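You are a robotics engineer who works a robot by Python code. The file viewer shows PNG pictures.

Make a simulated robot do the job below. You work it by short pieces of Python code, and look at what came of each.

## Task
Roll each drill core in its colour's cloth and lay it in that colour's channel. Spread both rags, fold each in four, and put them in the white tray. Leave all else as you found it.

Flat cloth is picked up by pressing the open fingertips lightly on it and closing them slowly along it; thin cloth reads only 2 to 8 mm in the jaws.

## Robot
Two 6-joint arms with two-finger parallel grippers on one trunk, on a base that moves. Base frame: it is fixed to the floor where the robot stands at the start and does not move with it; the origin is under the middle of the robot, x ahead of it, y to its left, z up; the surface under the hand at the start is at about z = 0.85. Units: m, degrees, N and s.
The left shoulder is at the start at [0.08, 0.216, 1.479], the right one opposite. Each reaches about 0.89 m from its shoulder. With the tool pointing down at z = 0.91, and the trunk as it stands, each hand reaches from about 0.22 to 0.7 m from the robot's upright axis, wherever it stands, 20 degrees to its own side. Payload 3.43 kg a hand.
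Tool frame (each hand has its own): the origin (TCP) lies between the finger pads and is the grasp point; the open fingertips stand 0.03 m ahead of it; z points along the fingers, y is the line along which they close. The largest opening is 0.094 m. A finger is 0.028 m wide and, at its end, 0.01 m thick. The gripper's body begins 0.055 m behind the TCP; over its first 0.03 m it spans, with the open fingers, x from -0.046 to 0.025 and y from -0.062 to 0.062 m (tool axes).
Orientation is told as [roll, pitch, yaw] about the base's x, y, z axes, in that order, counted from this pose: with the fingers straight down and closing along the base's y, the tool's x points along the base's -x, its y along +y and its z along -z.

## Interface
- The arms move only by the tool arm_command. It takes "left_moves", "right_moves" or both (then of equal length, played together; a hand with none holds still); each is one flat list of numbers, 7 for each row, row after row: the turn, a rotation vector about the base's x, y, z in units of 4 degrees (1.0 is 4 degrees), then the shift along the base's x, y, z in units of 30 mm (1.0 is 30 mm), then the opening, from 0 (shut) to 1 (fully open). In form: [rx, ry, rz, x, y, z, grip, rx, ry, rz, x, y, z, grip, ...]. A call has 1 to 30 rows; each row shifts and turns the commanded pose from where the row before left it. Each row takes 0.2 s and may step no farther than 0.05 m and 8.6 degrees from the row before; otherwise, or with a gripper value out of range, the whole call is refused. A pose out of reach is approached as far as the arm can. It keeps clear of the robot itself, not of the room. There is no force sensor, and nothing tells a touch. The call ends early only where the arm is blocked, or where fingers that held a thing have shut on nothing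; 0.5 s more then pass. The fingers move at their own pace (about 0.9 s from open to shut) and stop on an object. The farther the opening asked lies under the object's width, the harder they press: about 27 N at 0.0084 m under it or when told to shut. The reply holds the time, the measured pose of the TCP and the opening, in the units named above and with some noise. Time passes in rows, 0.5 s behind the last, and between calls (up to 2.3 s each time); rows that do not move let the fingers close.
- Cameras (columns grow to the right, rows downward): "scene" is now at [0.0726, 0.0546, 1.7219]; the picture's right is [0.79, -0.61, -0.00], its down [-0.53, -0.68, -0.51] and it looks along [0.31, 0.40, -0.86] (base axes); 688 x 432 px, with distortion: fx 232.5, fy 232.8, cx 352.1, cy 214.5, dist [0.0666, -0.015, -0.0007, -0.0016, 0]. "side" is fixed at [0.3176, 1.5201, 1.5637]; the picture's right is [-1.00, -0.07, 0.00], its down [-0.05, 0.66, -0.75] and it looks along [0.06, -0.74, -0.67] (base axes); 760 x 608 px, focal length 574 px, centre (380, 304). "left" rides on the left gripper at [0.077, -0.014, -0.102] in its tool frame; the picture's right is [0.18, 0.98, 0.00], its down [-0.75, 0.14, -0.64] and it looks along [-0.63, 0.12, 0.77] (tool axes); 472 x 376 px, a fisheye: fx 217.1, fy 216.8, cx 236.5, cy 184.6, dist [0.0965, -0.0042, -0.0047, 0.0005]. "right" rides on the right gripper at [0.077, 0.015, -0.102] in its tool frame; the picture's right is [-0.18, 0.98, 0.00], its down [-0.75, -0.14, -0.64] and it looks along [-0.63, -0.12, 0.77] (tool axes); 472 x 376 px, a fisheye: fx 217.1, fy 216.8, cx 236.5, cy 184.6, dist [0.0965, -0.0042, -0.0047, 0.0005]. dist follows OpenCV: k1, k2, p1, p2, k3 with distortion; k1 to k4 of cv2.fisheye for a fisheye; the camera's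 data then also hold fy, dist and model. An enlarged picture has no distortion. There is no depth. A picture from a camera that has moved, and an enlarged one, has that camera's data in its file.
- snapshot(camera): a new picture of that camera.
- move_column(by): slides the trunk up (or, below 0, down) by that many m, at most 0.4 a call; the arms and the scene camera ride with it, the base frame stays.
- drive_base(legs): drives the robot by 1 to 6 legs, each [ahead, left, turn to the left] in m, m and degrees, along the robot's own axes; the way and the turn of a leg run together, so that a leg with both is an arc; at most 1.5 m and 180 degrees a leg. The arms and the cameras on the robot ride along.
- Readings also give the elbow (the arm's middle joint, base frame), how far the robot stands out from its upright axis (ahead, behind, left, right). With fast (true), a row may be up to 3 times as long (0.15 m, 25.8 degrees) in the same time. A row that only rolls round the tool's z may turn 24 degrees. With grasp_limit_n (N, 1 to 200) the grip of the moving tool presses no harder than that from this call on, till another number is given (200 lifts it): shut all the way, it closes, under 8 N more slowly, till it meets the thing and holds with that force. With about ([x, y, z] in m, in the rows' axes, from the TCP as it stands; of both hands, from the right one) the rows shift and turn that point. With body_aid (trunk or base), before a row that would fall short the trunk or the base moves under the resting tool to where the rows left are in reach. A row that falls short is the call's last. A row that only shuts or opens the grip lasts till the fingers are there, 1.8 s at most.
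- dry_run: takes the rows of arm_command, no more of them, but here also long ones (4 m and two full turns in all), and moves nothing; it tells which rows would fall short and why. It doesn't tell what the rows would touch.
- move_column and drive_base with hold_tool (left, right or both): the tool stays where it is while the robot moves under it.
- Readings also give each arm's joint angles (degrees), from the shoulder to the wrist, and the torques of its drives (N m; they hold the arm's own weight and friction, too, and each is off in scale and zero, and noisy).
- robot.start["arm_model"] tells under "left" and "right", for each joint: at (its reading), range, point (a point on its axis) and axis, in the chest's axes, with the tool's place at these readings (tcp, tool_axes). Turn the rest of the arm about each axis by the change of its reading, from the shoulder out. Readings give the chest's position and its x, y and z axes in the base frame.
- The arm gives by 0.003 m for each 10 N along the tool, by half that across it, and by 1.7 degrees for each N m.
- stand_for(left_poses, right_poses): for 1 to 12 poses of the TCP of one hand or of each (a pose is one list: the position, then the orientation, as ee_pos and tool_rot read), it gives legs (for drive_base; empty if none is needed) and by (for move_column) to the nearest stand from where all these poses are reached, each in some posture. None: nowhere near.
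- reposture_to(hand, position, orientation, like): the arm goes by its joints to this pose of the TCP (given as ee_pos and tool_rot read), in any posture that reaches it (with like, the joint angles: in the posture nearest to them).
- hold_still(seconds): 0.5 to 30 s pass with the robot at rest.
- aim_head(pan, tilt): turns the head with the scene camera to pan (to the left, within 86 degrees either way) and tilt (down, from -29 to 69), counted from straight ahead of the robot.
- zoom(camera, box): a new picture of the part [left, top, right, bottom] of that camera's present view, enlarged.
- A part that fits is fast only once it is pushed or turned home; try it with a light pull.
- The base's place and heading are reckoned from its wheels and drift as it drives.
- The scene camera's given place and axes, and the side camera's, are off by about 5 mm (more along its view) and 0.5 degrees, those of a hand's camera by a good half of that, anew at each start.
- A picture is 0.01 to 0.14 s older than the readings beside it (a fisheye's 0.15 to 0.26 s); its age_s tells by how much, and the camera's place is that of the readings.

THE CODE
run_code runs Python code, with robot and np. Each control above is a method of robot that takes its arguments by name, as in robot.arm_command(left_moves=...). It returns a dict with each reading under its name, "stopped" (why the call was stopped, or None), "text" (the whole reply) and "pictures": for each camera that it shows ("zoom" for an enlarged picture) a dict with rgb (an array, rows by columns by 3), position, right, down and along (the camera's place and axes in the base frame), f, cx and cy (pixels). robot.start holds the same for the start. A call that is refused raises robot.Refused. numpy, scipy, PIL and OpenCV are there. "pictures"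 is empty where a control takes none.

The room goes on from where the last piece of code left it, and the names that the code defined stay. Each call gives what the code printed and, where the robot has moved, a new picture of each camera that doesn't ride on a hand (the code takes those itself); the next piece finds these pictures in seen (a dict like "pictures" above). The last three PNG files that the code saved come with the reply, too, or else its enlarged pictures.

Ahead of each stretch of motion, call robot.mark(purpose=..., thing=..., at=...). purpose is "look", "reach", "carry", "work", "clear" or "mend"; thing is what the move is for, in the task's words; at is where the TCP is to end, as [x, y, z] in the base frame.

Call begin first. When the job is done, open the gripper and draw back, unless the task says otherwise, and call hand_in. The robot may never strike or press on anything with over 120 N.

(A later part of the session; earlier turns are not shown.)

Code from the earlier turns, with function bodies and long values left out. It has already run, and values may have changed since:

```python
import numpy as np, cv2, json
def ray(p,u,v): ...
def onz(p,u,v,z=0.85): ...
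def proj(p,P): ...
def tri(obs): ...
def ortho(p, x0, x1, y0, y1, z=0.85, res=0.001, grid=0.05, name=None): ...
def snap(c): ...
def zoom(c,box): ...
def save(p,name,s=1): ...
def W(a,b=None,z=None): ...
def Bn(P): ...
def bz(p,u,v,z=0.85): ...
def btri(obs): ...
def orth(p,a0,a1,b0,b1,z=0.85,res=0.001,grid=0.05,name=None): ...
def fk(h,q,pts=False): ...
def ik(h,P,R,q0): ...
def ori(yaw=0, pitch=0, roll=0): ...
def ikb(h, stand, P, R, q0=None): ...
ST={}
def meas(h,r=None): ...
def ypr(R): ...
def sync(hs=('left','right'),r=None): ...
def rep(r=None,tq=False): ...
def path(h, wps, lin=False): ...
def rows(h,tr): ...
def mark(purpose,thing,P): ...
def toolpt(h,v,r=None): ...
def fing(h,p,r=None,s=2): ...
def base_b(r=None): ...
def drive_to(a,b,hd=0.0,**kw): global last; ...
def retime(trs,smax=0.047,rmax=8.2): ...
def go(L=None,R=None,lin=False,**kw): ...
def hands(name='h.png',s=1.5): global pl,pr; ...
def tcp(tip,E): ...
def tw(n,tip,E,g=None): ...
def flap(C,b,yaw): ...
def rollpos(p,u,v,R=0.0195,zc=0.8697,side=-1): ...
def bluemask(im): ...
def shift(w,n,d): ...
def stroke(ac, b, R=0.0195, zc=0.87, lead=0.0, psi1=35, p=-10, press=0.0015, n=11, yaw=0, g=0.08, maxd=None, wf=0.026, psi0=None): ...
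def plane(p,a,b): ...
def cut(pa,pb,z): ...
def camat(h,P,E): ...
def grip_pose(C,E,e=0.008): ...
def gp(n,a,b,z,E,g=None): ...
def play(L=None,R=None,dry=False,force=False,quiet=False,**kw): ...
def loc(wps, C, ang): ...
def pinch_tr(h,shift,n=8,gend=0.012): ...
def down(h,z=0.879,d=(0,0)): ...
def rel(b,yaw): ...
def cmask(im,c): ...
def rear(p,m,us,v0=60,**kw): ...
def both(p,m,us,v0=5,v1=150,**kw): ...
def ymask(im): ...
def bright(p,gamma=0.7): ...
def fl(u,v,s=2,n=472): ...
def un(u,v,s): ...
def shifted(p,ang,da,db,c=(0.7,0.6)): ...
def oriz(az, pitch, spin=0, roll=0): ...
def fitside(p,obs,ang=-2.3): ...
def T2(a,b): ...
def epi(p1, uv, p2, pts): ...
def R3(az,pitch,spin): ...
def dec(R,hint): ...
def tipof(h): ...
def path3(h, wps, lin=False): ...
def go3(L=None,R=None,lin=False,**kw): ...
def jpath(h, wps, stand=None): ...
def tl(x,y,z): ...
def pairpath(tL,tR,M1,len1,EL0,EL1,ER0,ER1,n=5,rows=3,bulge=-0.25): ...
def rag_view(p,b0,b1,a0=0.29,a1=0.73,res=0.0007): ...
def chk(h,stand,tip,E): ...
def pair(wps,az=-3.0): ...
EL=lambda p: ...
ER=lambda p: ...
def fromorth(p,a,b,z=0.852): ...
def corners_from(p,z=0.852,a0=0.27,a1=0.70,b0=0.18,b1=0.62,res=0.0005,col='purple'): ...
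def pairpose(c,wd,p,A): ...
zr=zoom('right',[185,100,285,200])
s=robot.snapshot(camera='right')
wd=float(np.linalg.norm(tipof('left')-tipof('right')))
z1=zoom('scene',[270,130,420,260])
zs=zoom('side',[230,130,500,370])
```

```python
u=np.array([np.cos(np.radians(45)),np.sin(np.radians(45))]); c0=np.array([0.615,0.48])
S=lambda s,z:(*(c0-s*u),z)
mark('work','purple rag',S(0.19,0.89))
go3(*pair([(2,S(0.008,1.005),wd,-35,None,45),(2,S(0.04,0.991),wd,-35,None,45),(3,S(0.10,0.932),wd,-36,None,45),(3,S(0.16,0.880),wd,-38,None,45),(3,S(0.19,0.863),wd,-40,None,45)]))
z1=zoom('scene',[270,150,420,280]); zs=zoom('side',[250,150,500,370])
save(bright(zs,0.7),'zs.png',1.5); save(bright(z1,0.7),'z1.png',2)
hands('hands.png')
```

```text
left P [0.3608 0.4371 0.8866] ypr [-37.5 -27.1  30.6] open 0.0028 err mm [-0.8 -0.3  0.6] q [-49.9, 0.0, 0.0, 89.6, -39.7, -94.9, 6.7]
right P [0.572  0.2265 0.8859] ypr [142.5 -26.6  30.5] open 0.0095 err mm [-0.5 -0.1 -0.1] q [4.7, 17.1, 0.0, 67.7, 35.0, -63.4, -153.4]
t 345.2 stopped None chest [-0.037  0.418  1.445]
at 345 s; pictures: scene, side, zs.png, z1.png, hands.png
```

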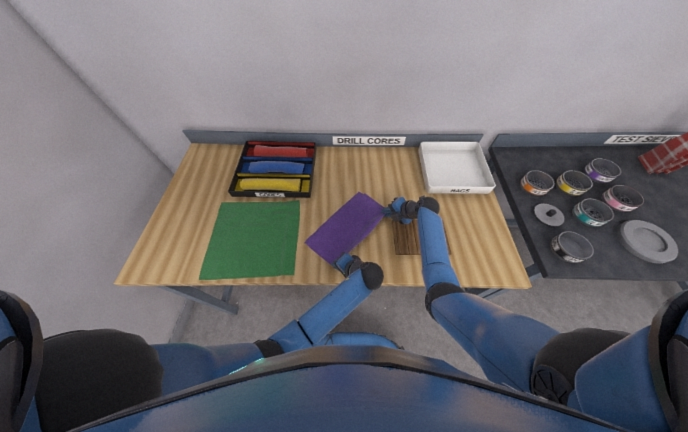

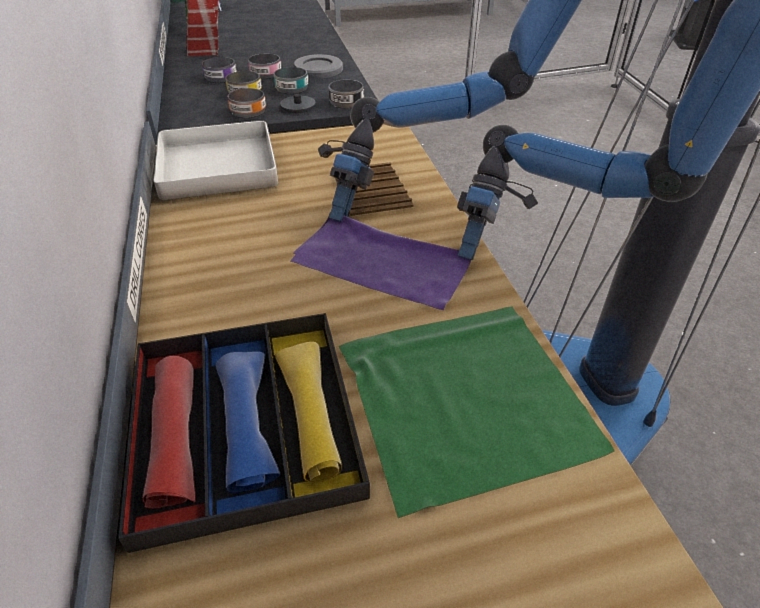

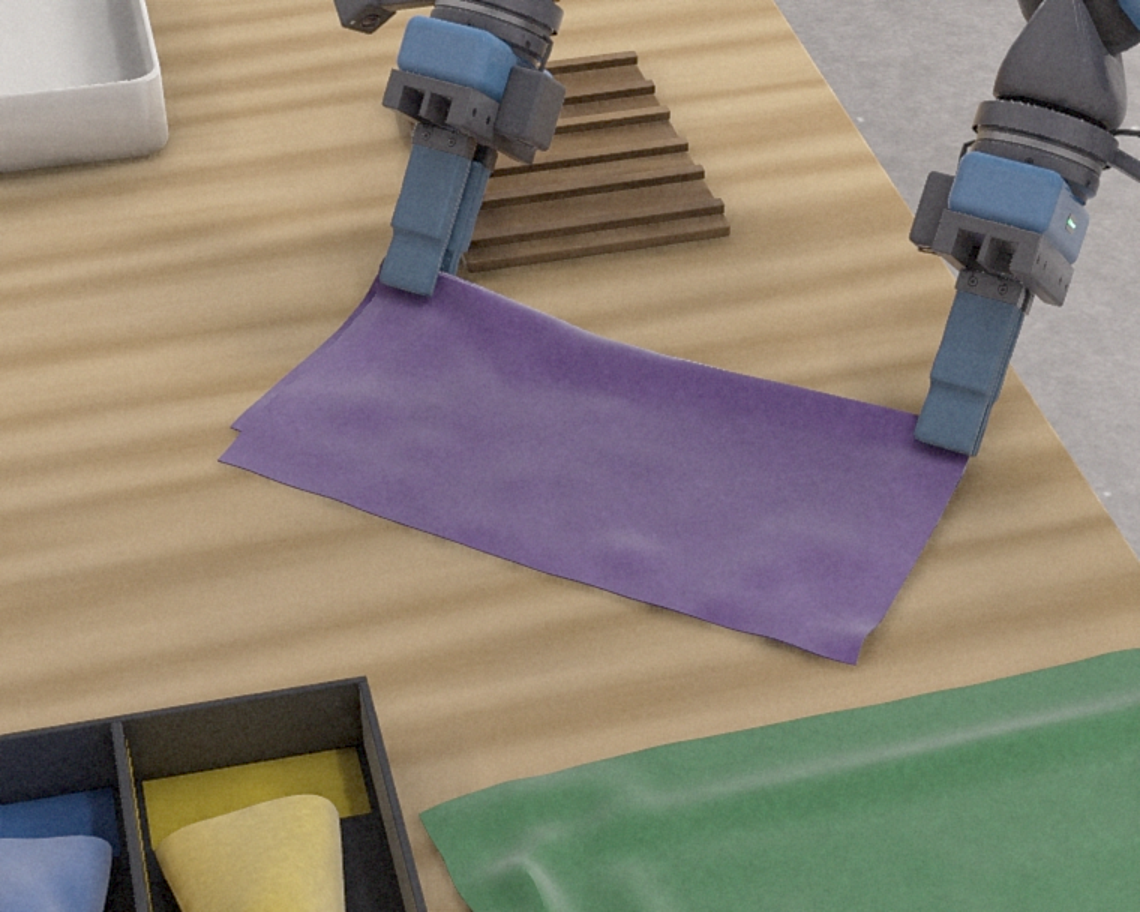

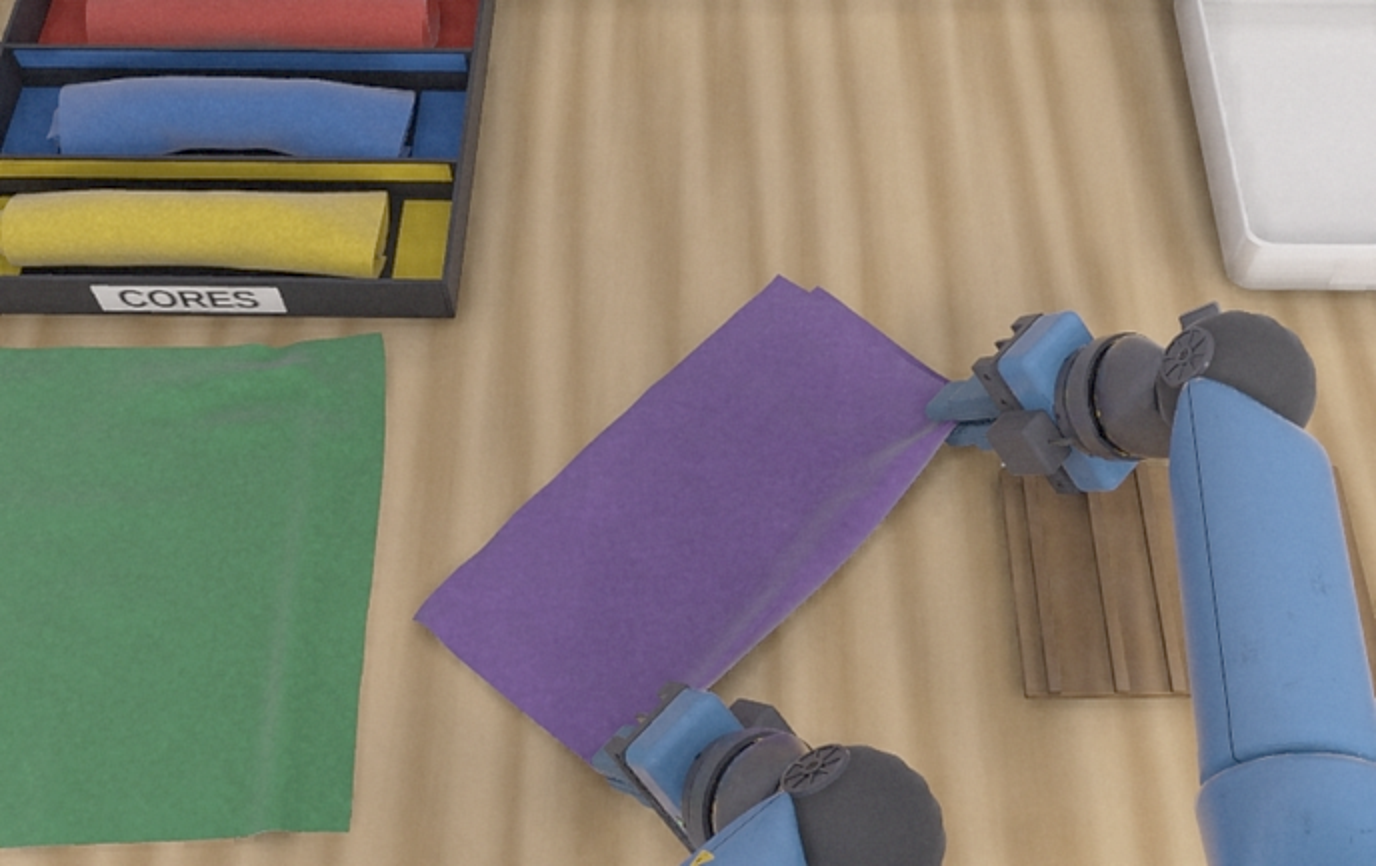

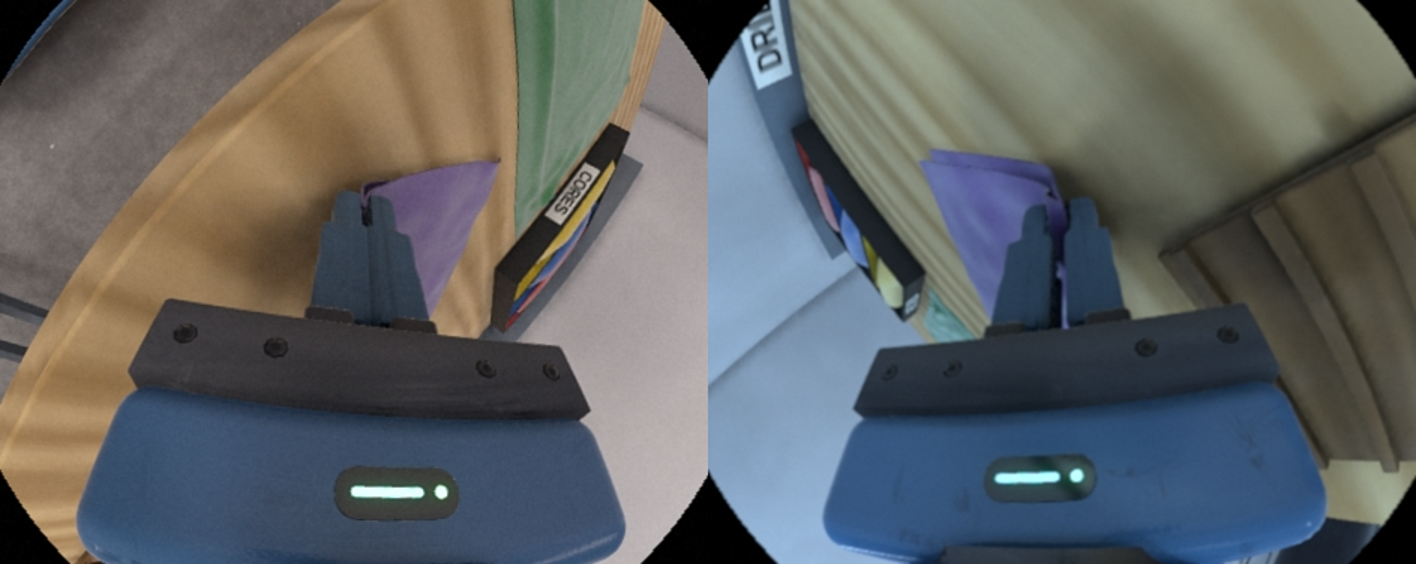

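```python
mark('clear','purple rag',S(0.21,0.94))
go3(*pair([(2,S(0.192,0.8645),wd,-40,0.022,45),(2,S(0.203,0.876),wd,-40,0.03,45),(3,S(0.205,0.92),wd,-28,0.045,42)]),quiet=True)
z1=zoom('scene',[290,180,410,280]); zs=zoom('side',[270,180,490,340])
orth(z1,0.33,0.73,0.18,0.60,z=0.853,res=0.0005,grid=0.02,name='o.png')
save(bright(zs,0.7),'zs.png',1.5)
hands('hands.png')
```

```text
at 347 s; pictures: scene, side, o.png, zs.png, hands.png
```

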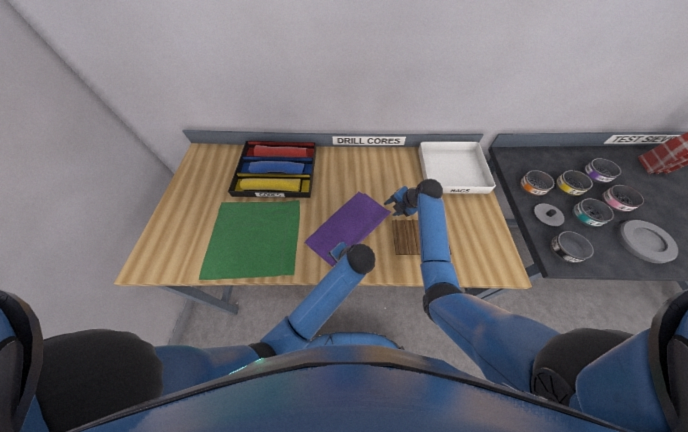

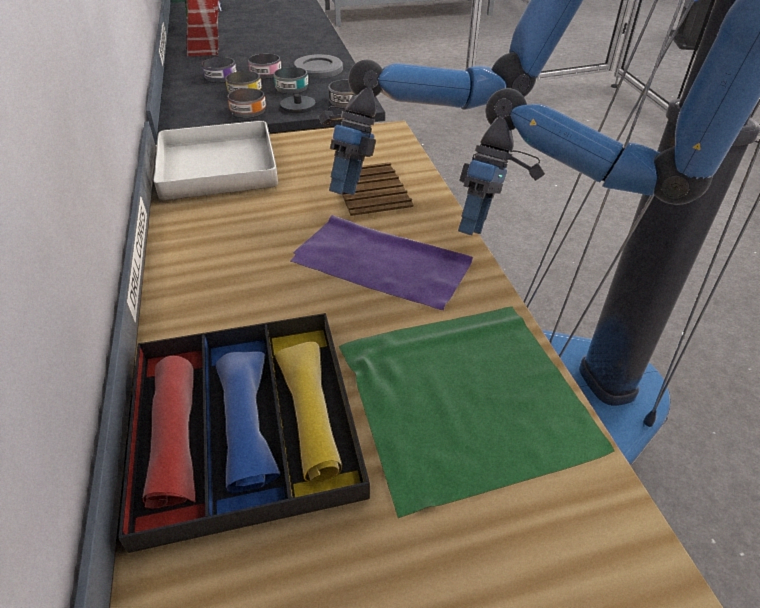

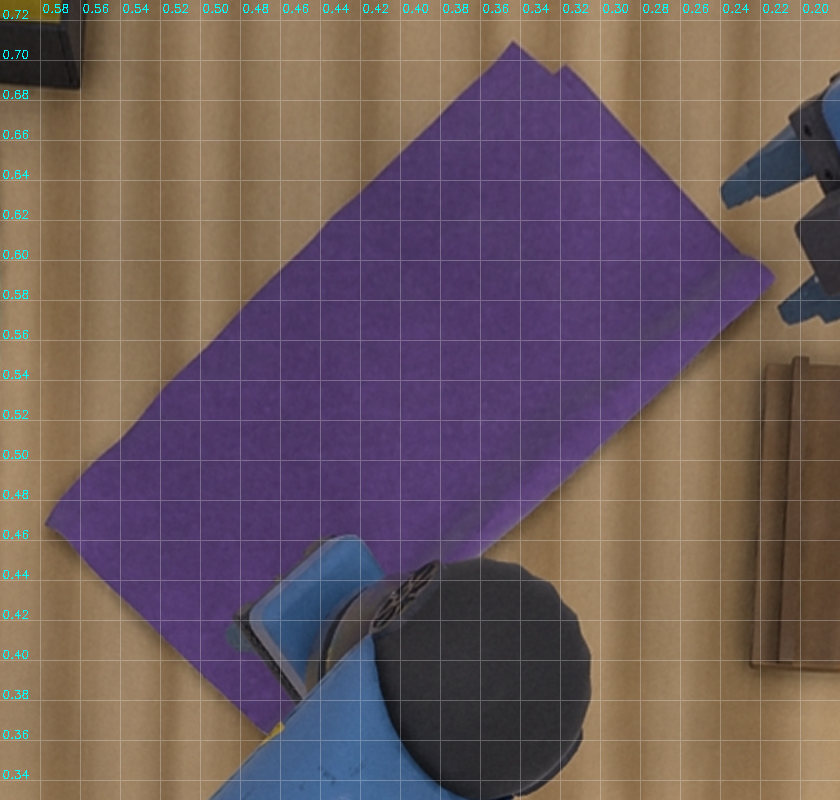

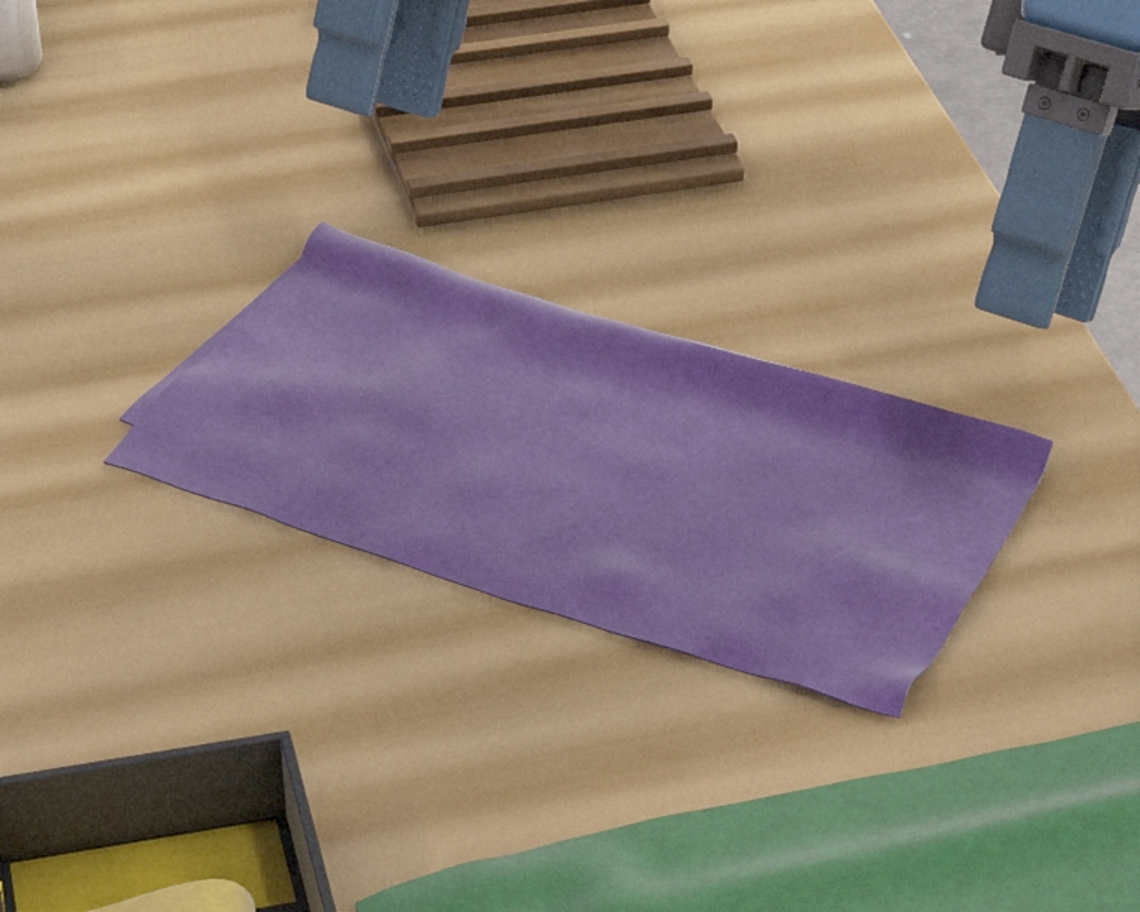

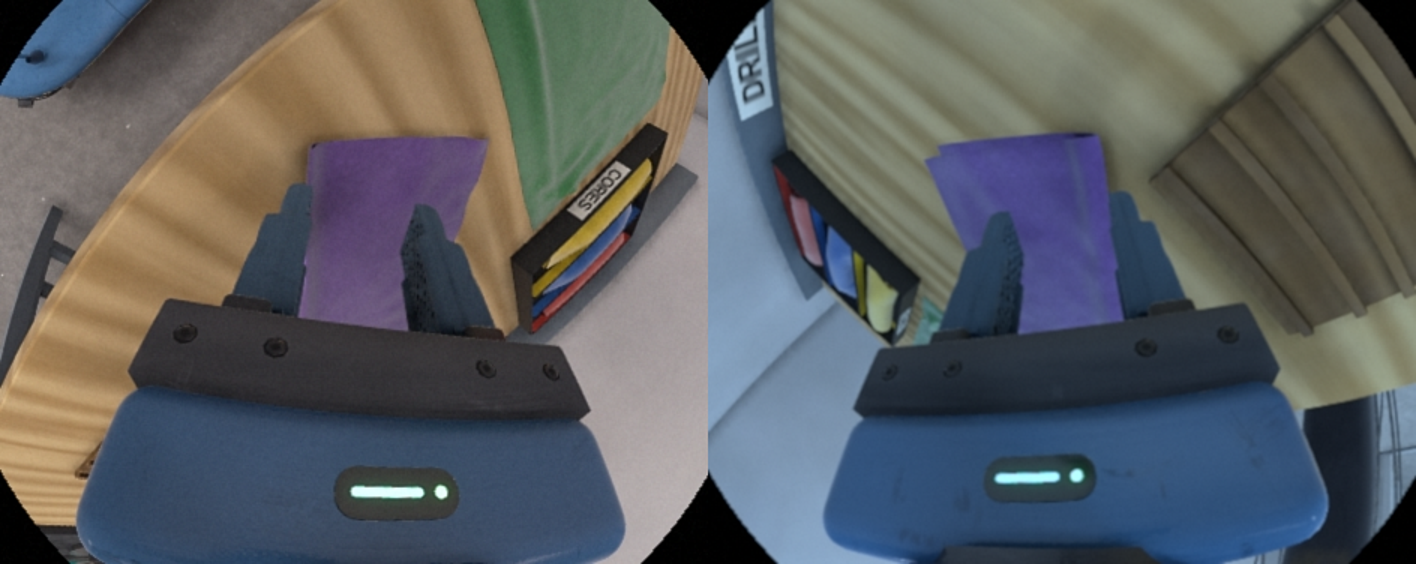

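```python
v=np.array([-u[1],u[0]])
UV=lambda uu,vv,z:(*(uu*u+vv*v),z)
gl=(0.715,-0.095); gr=(0.587,-0.098)
print(UV(*gl,0),UV(*gr,0))
mark('reach','purple rag',UV(0.651,-0.0965,0.88))
go3([(5,(0.50,0.455,0.925),(0,-8,-90),0.056),(5,UV(*gl,0.885),(-45,0,-90),0.056)],
    [(5,(0.545,0.265,0.93),(0,-10,90),0.056),(5,UV(*gr,0.885),(-45,0,90),0.056)])
pl0=snap('left'); pr0=snap('right')
zl=zoom('left',[90,30,390,230]); save(bright(zl,0.7),'zl.png',2)
zs=zoom('side',[270,120,490,320]); save(bright(zs,0.7),'zs.png',1.5)
hands('hands.png')
```

```text
(np.float64(0.5727564927611034), np.float64(0.4384062043356594), 0) (np.float64(0.48436814511278503), np.float64(0.34577521600022165), 0)
left P [0.5722 0.4384 0.9157] ypr [-1.351e+02 -1.000e-01  1.000e-01] open 0.0549 err mm [-0.6  0.   0.7] q [-16.8, 34.0, 0.0, 54.6, -0.1, -88.6, -114.8]
right P [0.4832 0.3456 0.9151] ypr [44.9  0.  -0. ] open 0.0549 err mm [-1.2 -0.2  0.1] q [-21.5, 19.6, 0.0, 77.7, 0.0, -97.3, -26.8]
t 350.5 stopped None chest [-0.037  0.418  1.445]
at 351 s; pictures: scene, side, zl.png, zs.png, hands.png
```

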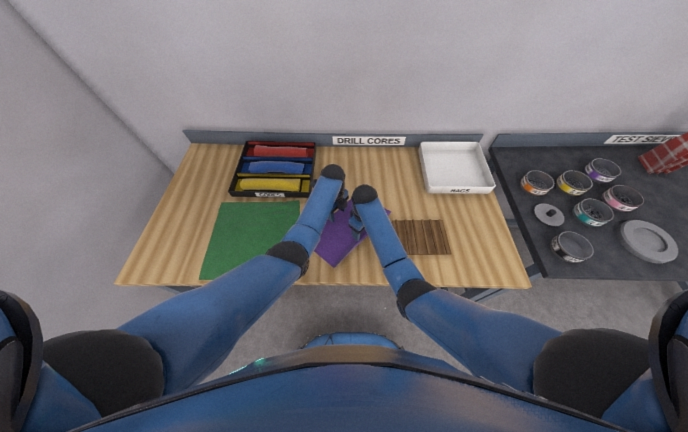

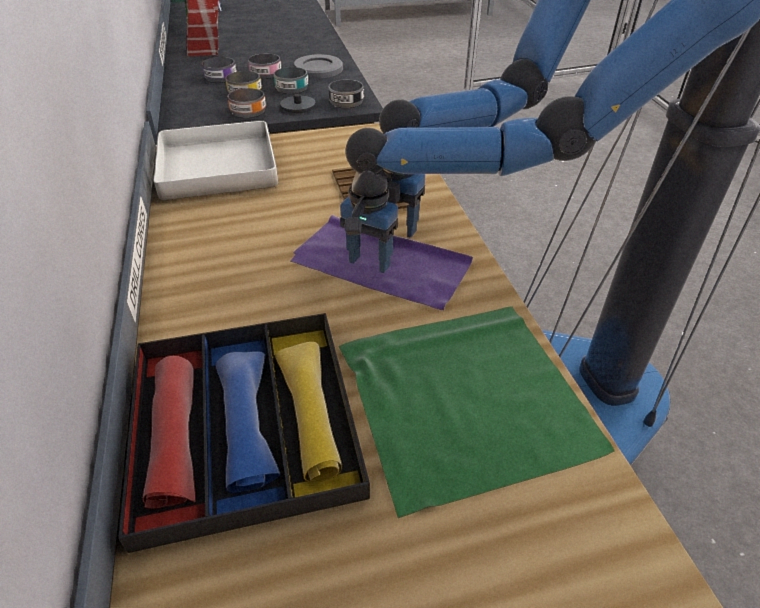

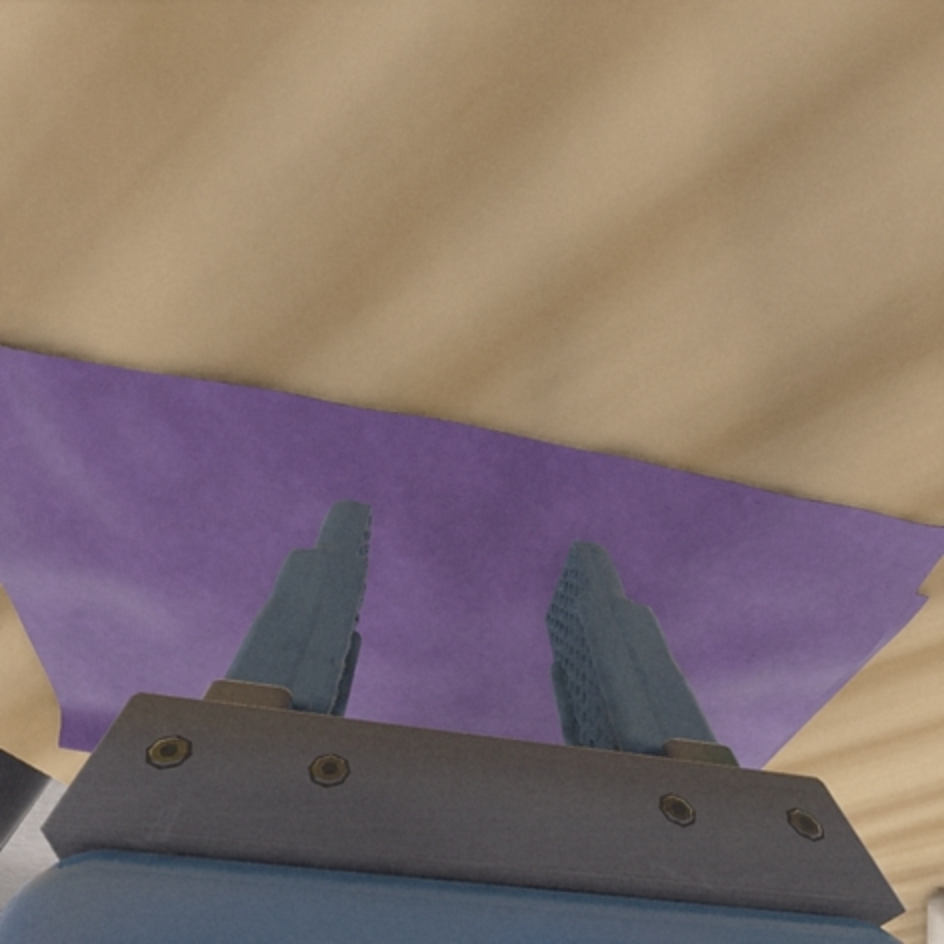

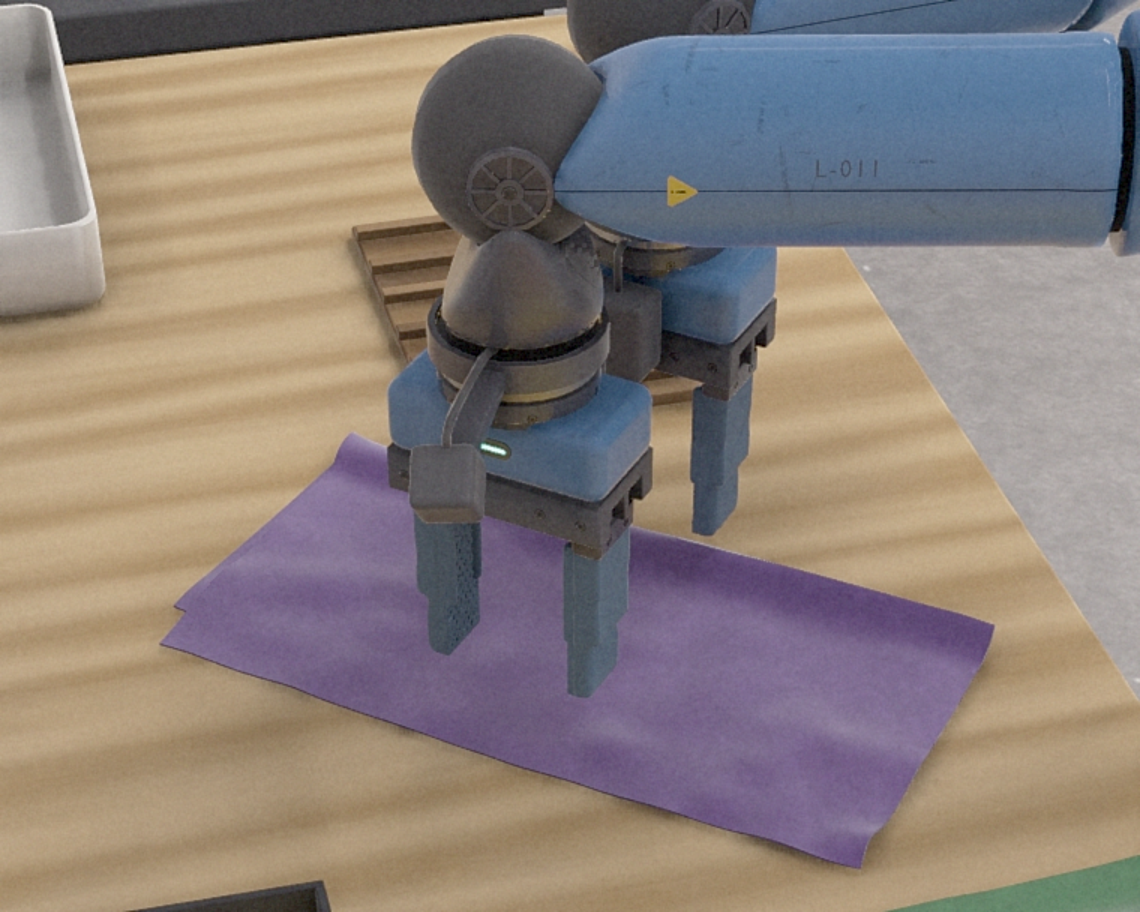

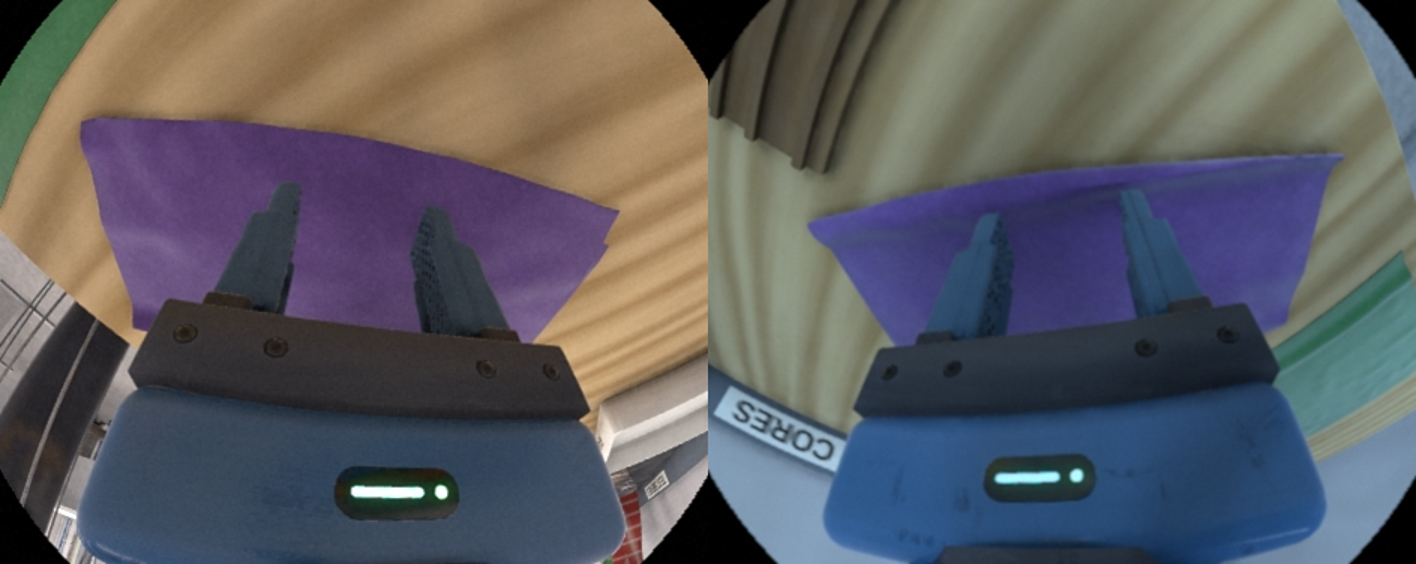

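```python
def uvof(p,x,y,z): 
    q=bz(p,x/1.5,y/1.5,z); return np.round([q[:2]@u,q[:2]@v],4)
print('L top-left',uvof(pl0,83,121,0.853),'top-right',uvof(pl0,619,211,0.853),'bottom-right',uvof(pl0,608,245,0.852),'hem mid',uvof(pl0,362,138,0.853))
print('R crease-right',uvof(pr0,808-708,227,0.858),'crease-left',uvof(pr0,1342-708,155,0.858),'mid',uvof(pr0,1060-708,170,0.857), 'hem left',uvof(pr0,1287-708,322,0.853))
```

```text
L top-left [0.7418 0.0661] top-right [ 0.745  -0.2659] bottom-right [ 0.7186 -0.2765] hem mid [ 0.7471 -0.0923]
R crease-right [ 0.5653 -0.2609] crease-left [0.5778 0.0685] mid [ 0.5686 -0.095 ] hem left [0.727 0.071]
at 351 s; pictures: none, as the robot has not moved
```

```python
gl=(0.713,-0.097); gr=(0.586,-0.098)
go3([(3,UV(*gl,0.860),None,None),(2,UV(*gl,0.8503),None,None)],[(3,UV(*gr,0.860),None,None),(2,UV(*gr,0.8500),None,None)])
play(pinch_tr('left',np.array([0,0,0.]),n=6),pinch_tr('right',np.array([0,0,0.]),n=6))
zl=zoom('left',[170,70,310,190]); zr=zoom('right',[165,70,305,190])
def sbs(a,b,name,s=1.5,g=0.75):
    A=bright(a,g); B=bright(b,g)
    A=A if isinstance(A,np.ndarray) else A['rgb']; B=B if isinstance(B,np.ndarray) else B['rgb']
    h=min(A.shape[0],B.shape[0]); save(np.hstack([A[:h],B[:h]]),name,s)
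sbs(zl,zr,'zlr.png')
zs=zoom('side',[270,170,490,330]); save(bright(zs,0.7),'zs.png',1.5)
hands('hands.png')
```

```text
left P [0.5719 0.435  0.8835] ypr [-1.35e+02 -2.00e-01  1.00e-01] open 0.0549 err mm [-0.9 -0.5  3.2] q [-17.1, 36.2, 0.0, 44.7, -0.1, -80.7, -114.4]
right P [0.4826 0.3451 0.882 ] ypr [45.  -0.2  0.1] open 0.0546 err mm [-1.   0.1  2. ] q [-21.4, 19.8, 0.0, 71.3, 0.0, -90.9, -27.1]
t 351.9 stopped None chest [-0.038  0.418  1.446]
left P [0.572  0.4348 0.8834] ypr [-1.35e+02 -1.00e-01 -2.00e-01] open 0.008 err mm [-0.7 -0.8  3.1] q [-17.1, 36.3, 0.0, 44.6, 0.1, -80.7, -114.5]
right P [0.4834 0.3465 0.882 ] ypr [45.  -0.1  0.1] open 0.0046 err mm [-0.3  1.4  2. ] q [-21.5, 20.1, 0.0, 71.0, 0.1, -90.9, -27.0]
t 360.2 stopped None chest [-0.038  0.419  1.445]
at 360 s; pictures: scene, side, zlr.png, zs.png, hands.png
```

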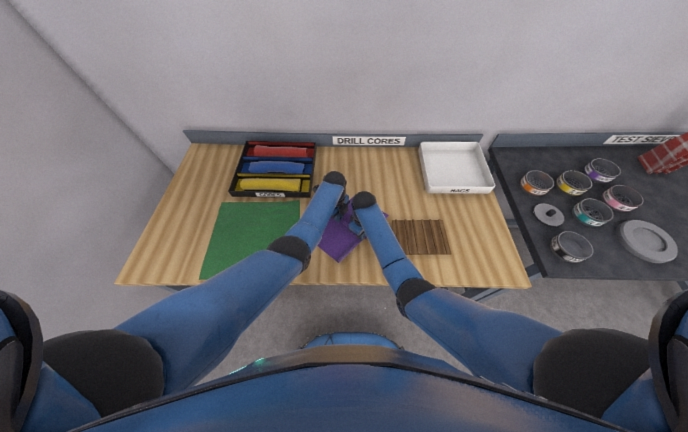

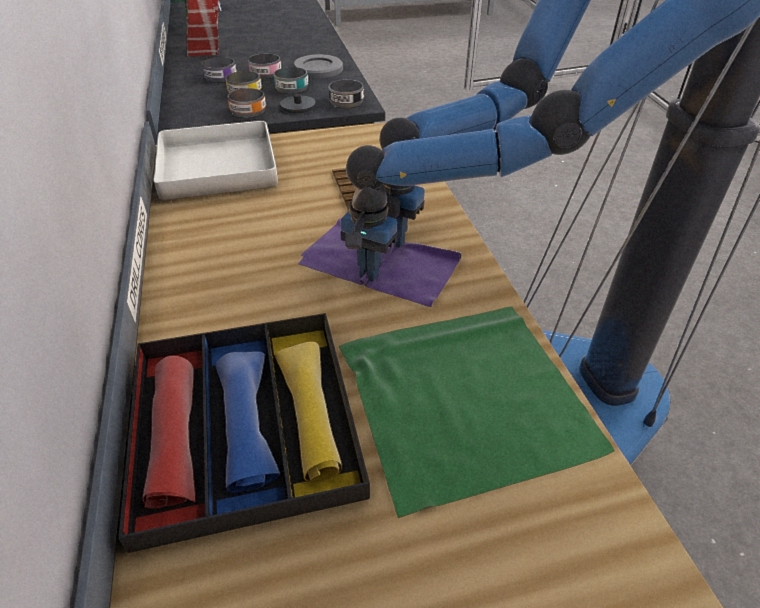

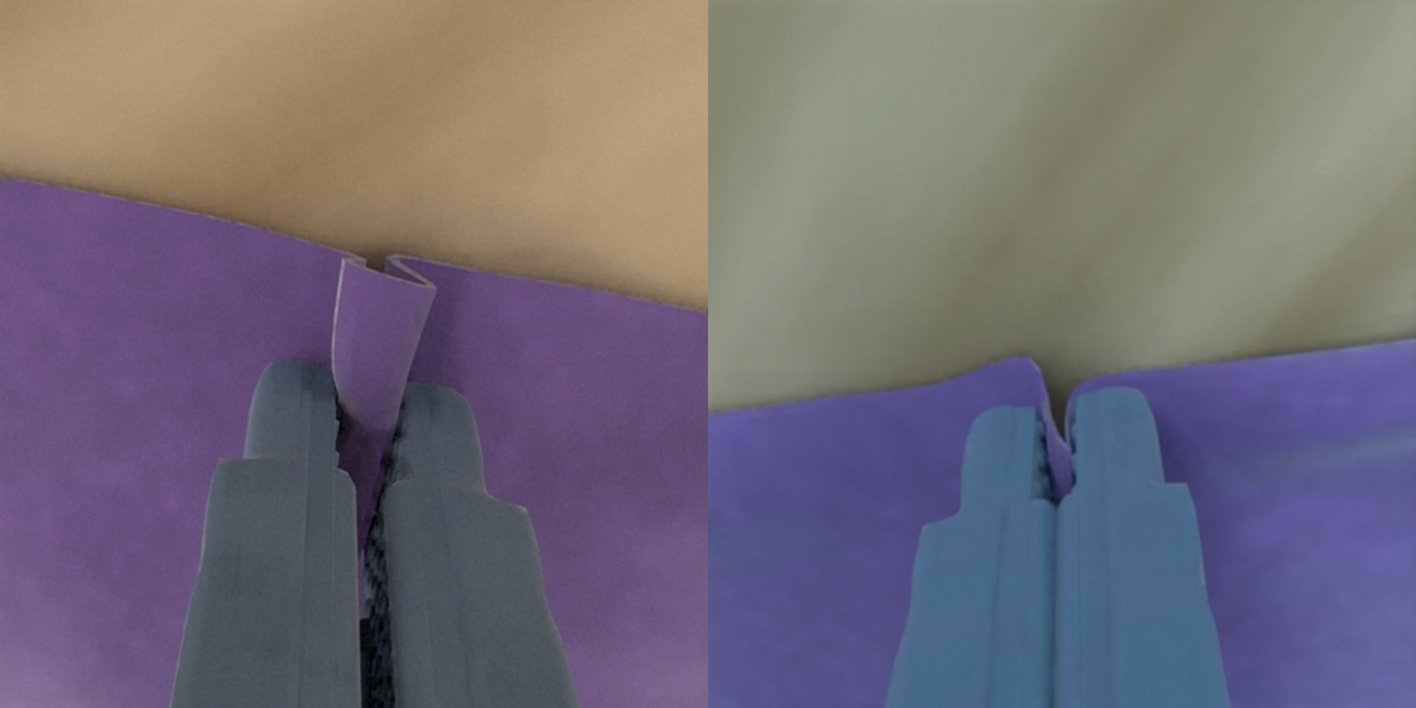

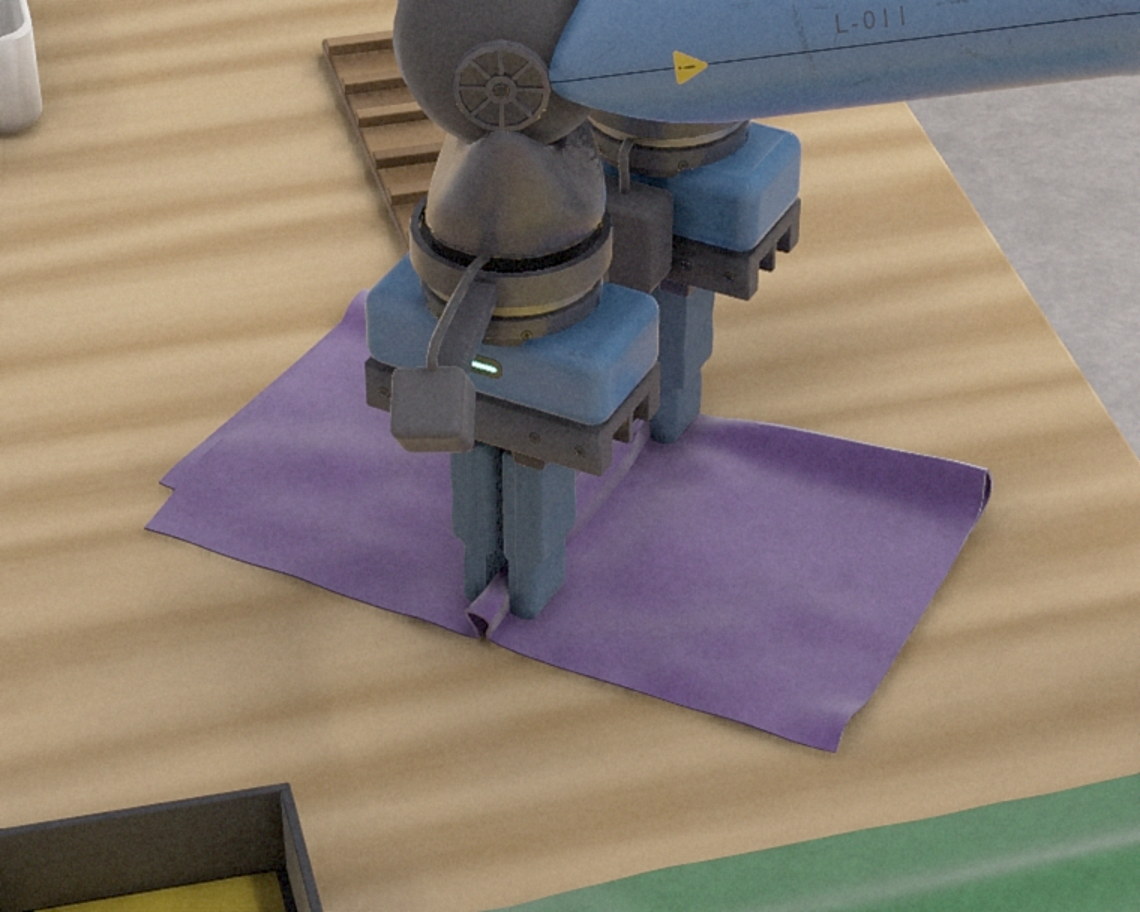

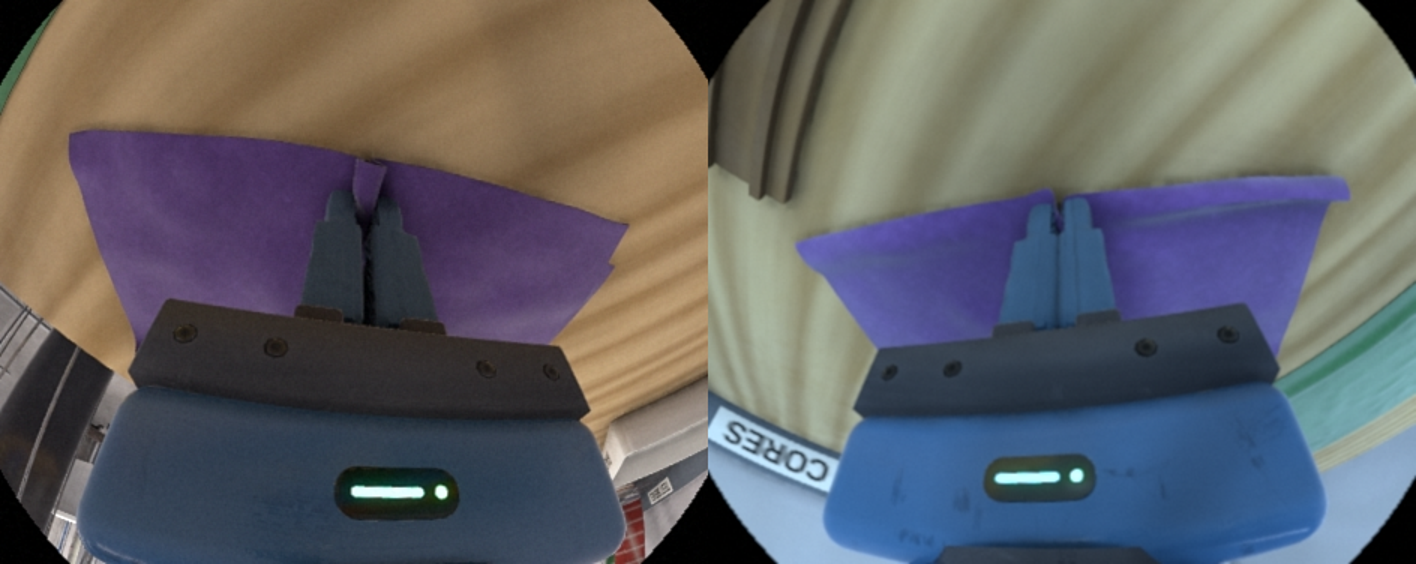

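```python
wd=float(np.linalg.norm(tipof('left')-tipof('right'))); cc=(tipof('left')+tipof('right'))/2; print(wd,cc)
mark('work','purple rag',(0.60,0.40,1.12))
go3(*pair([(3,(cc[0],cc[1],0.895),wd,-3,None,-45),(4,(0.545,0.392,0.99),wd,-17,None,-38),(5,(0.60,0.405,1.09),wd,-35,None,-18),(3,(0.63,0.41,1.115),wd,-42,None,-3)]))
zs=zoom('side',[230,60,470,300]); save(bright(zs,0.7),'zs.png',1.5)
zt=zoom('scene',[400,120,560,330]); save(bright(zt,0.8),'zt.png',2)
hands('hands.png')
```

```text
0.12700429126608284 [0.52820877 0.39032294 0.85015   ]
left P [0.6127 0.474  1.1379] ypr [-94.3 -42.1  -3.2] open 0.0042 err mm [-0.6 -0.4  0.6] q [-15.8, 22.1, 0.0, 105.9, -10.5, -86.9, -77.3]
right P [0.6064 0.3476 1.1378] ypr [ 86.1 -41.8  -2.6] open 0.0042 err mm [-0.2 -0.   0.5] q [-23.1, 25.2, 0.0, 100.9, -14.9, -86.5, -71.9]
t 363.6 stopped None chest [-0.036  0.418  1.445]
at 366 s; pictures: scene, side, zs.png, zt.png, hands.png
```

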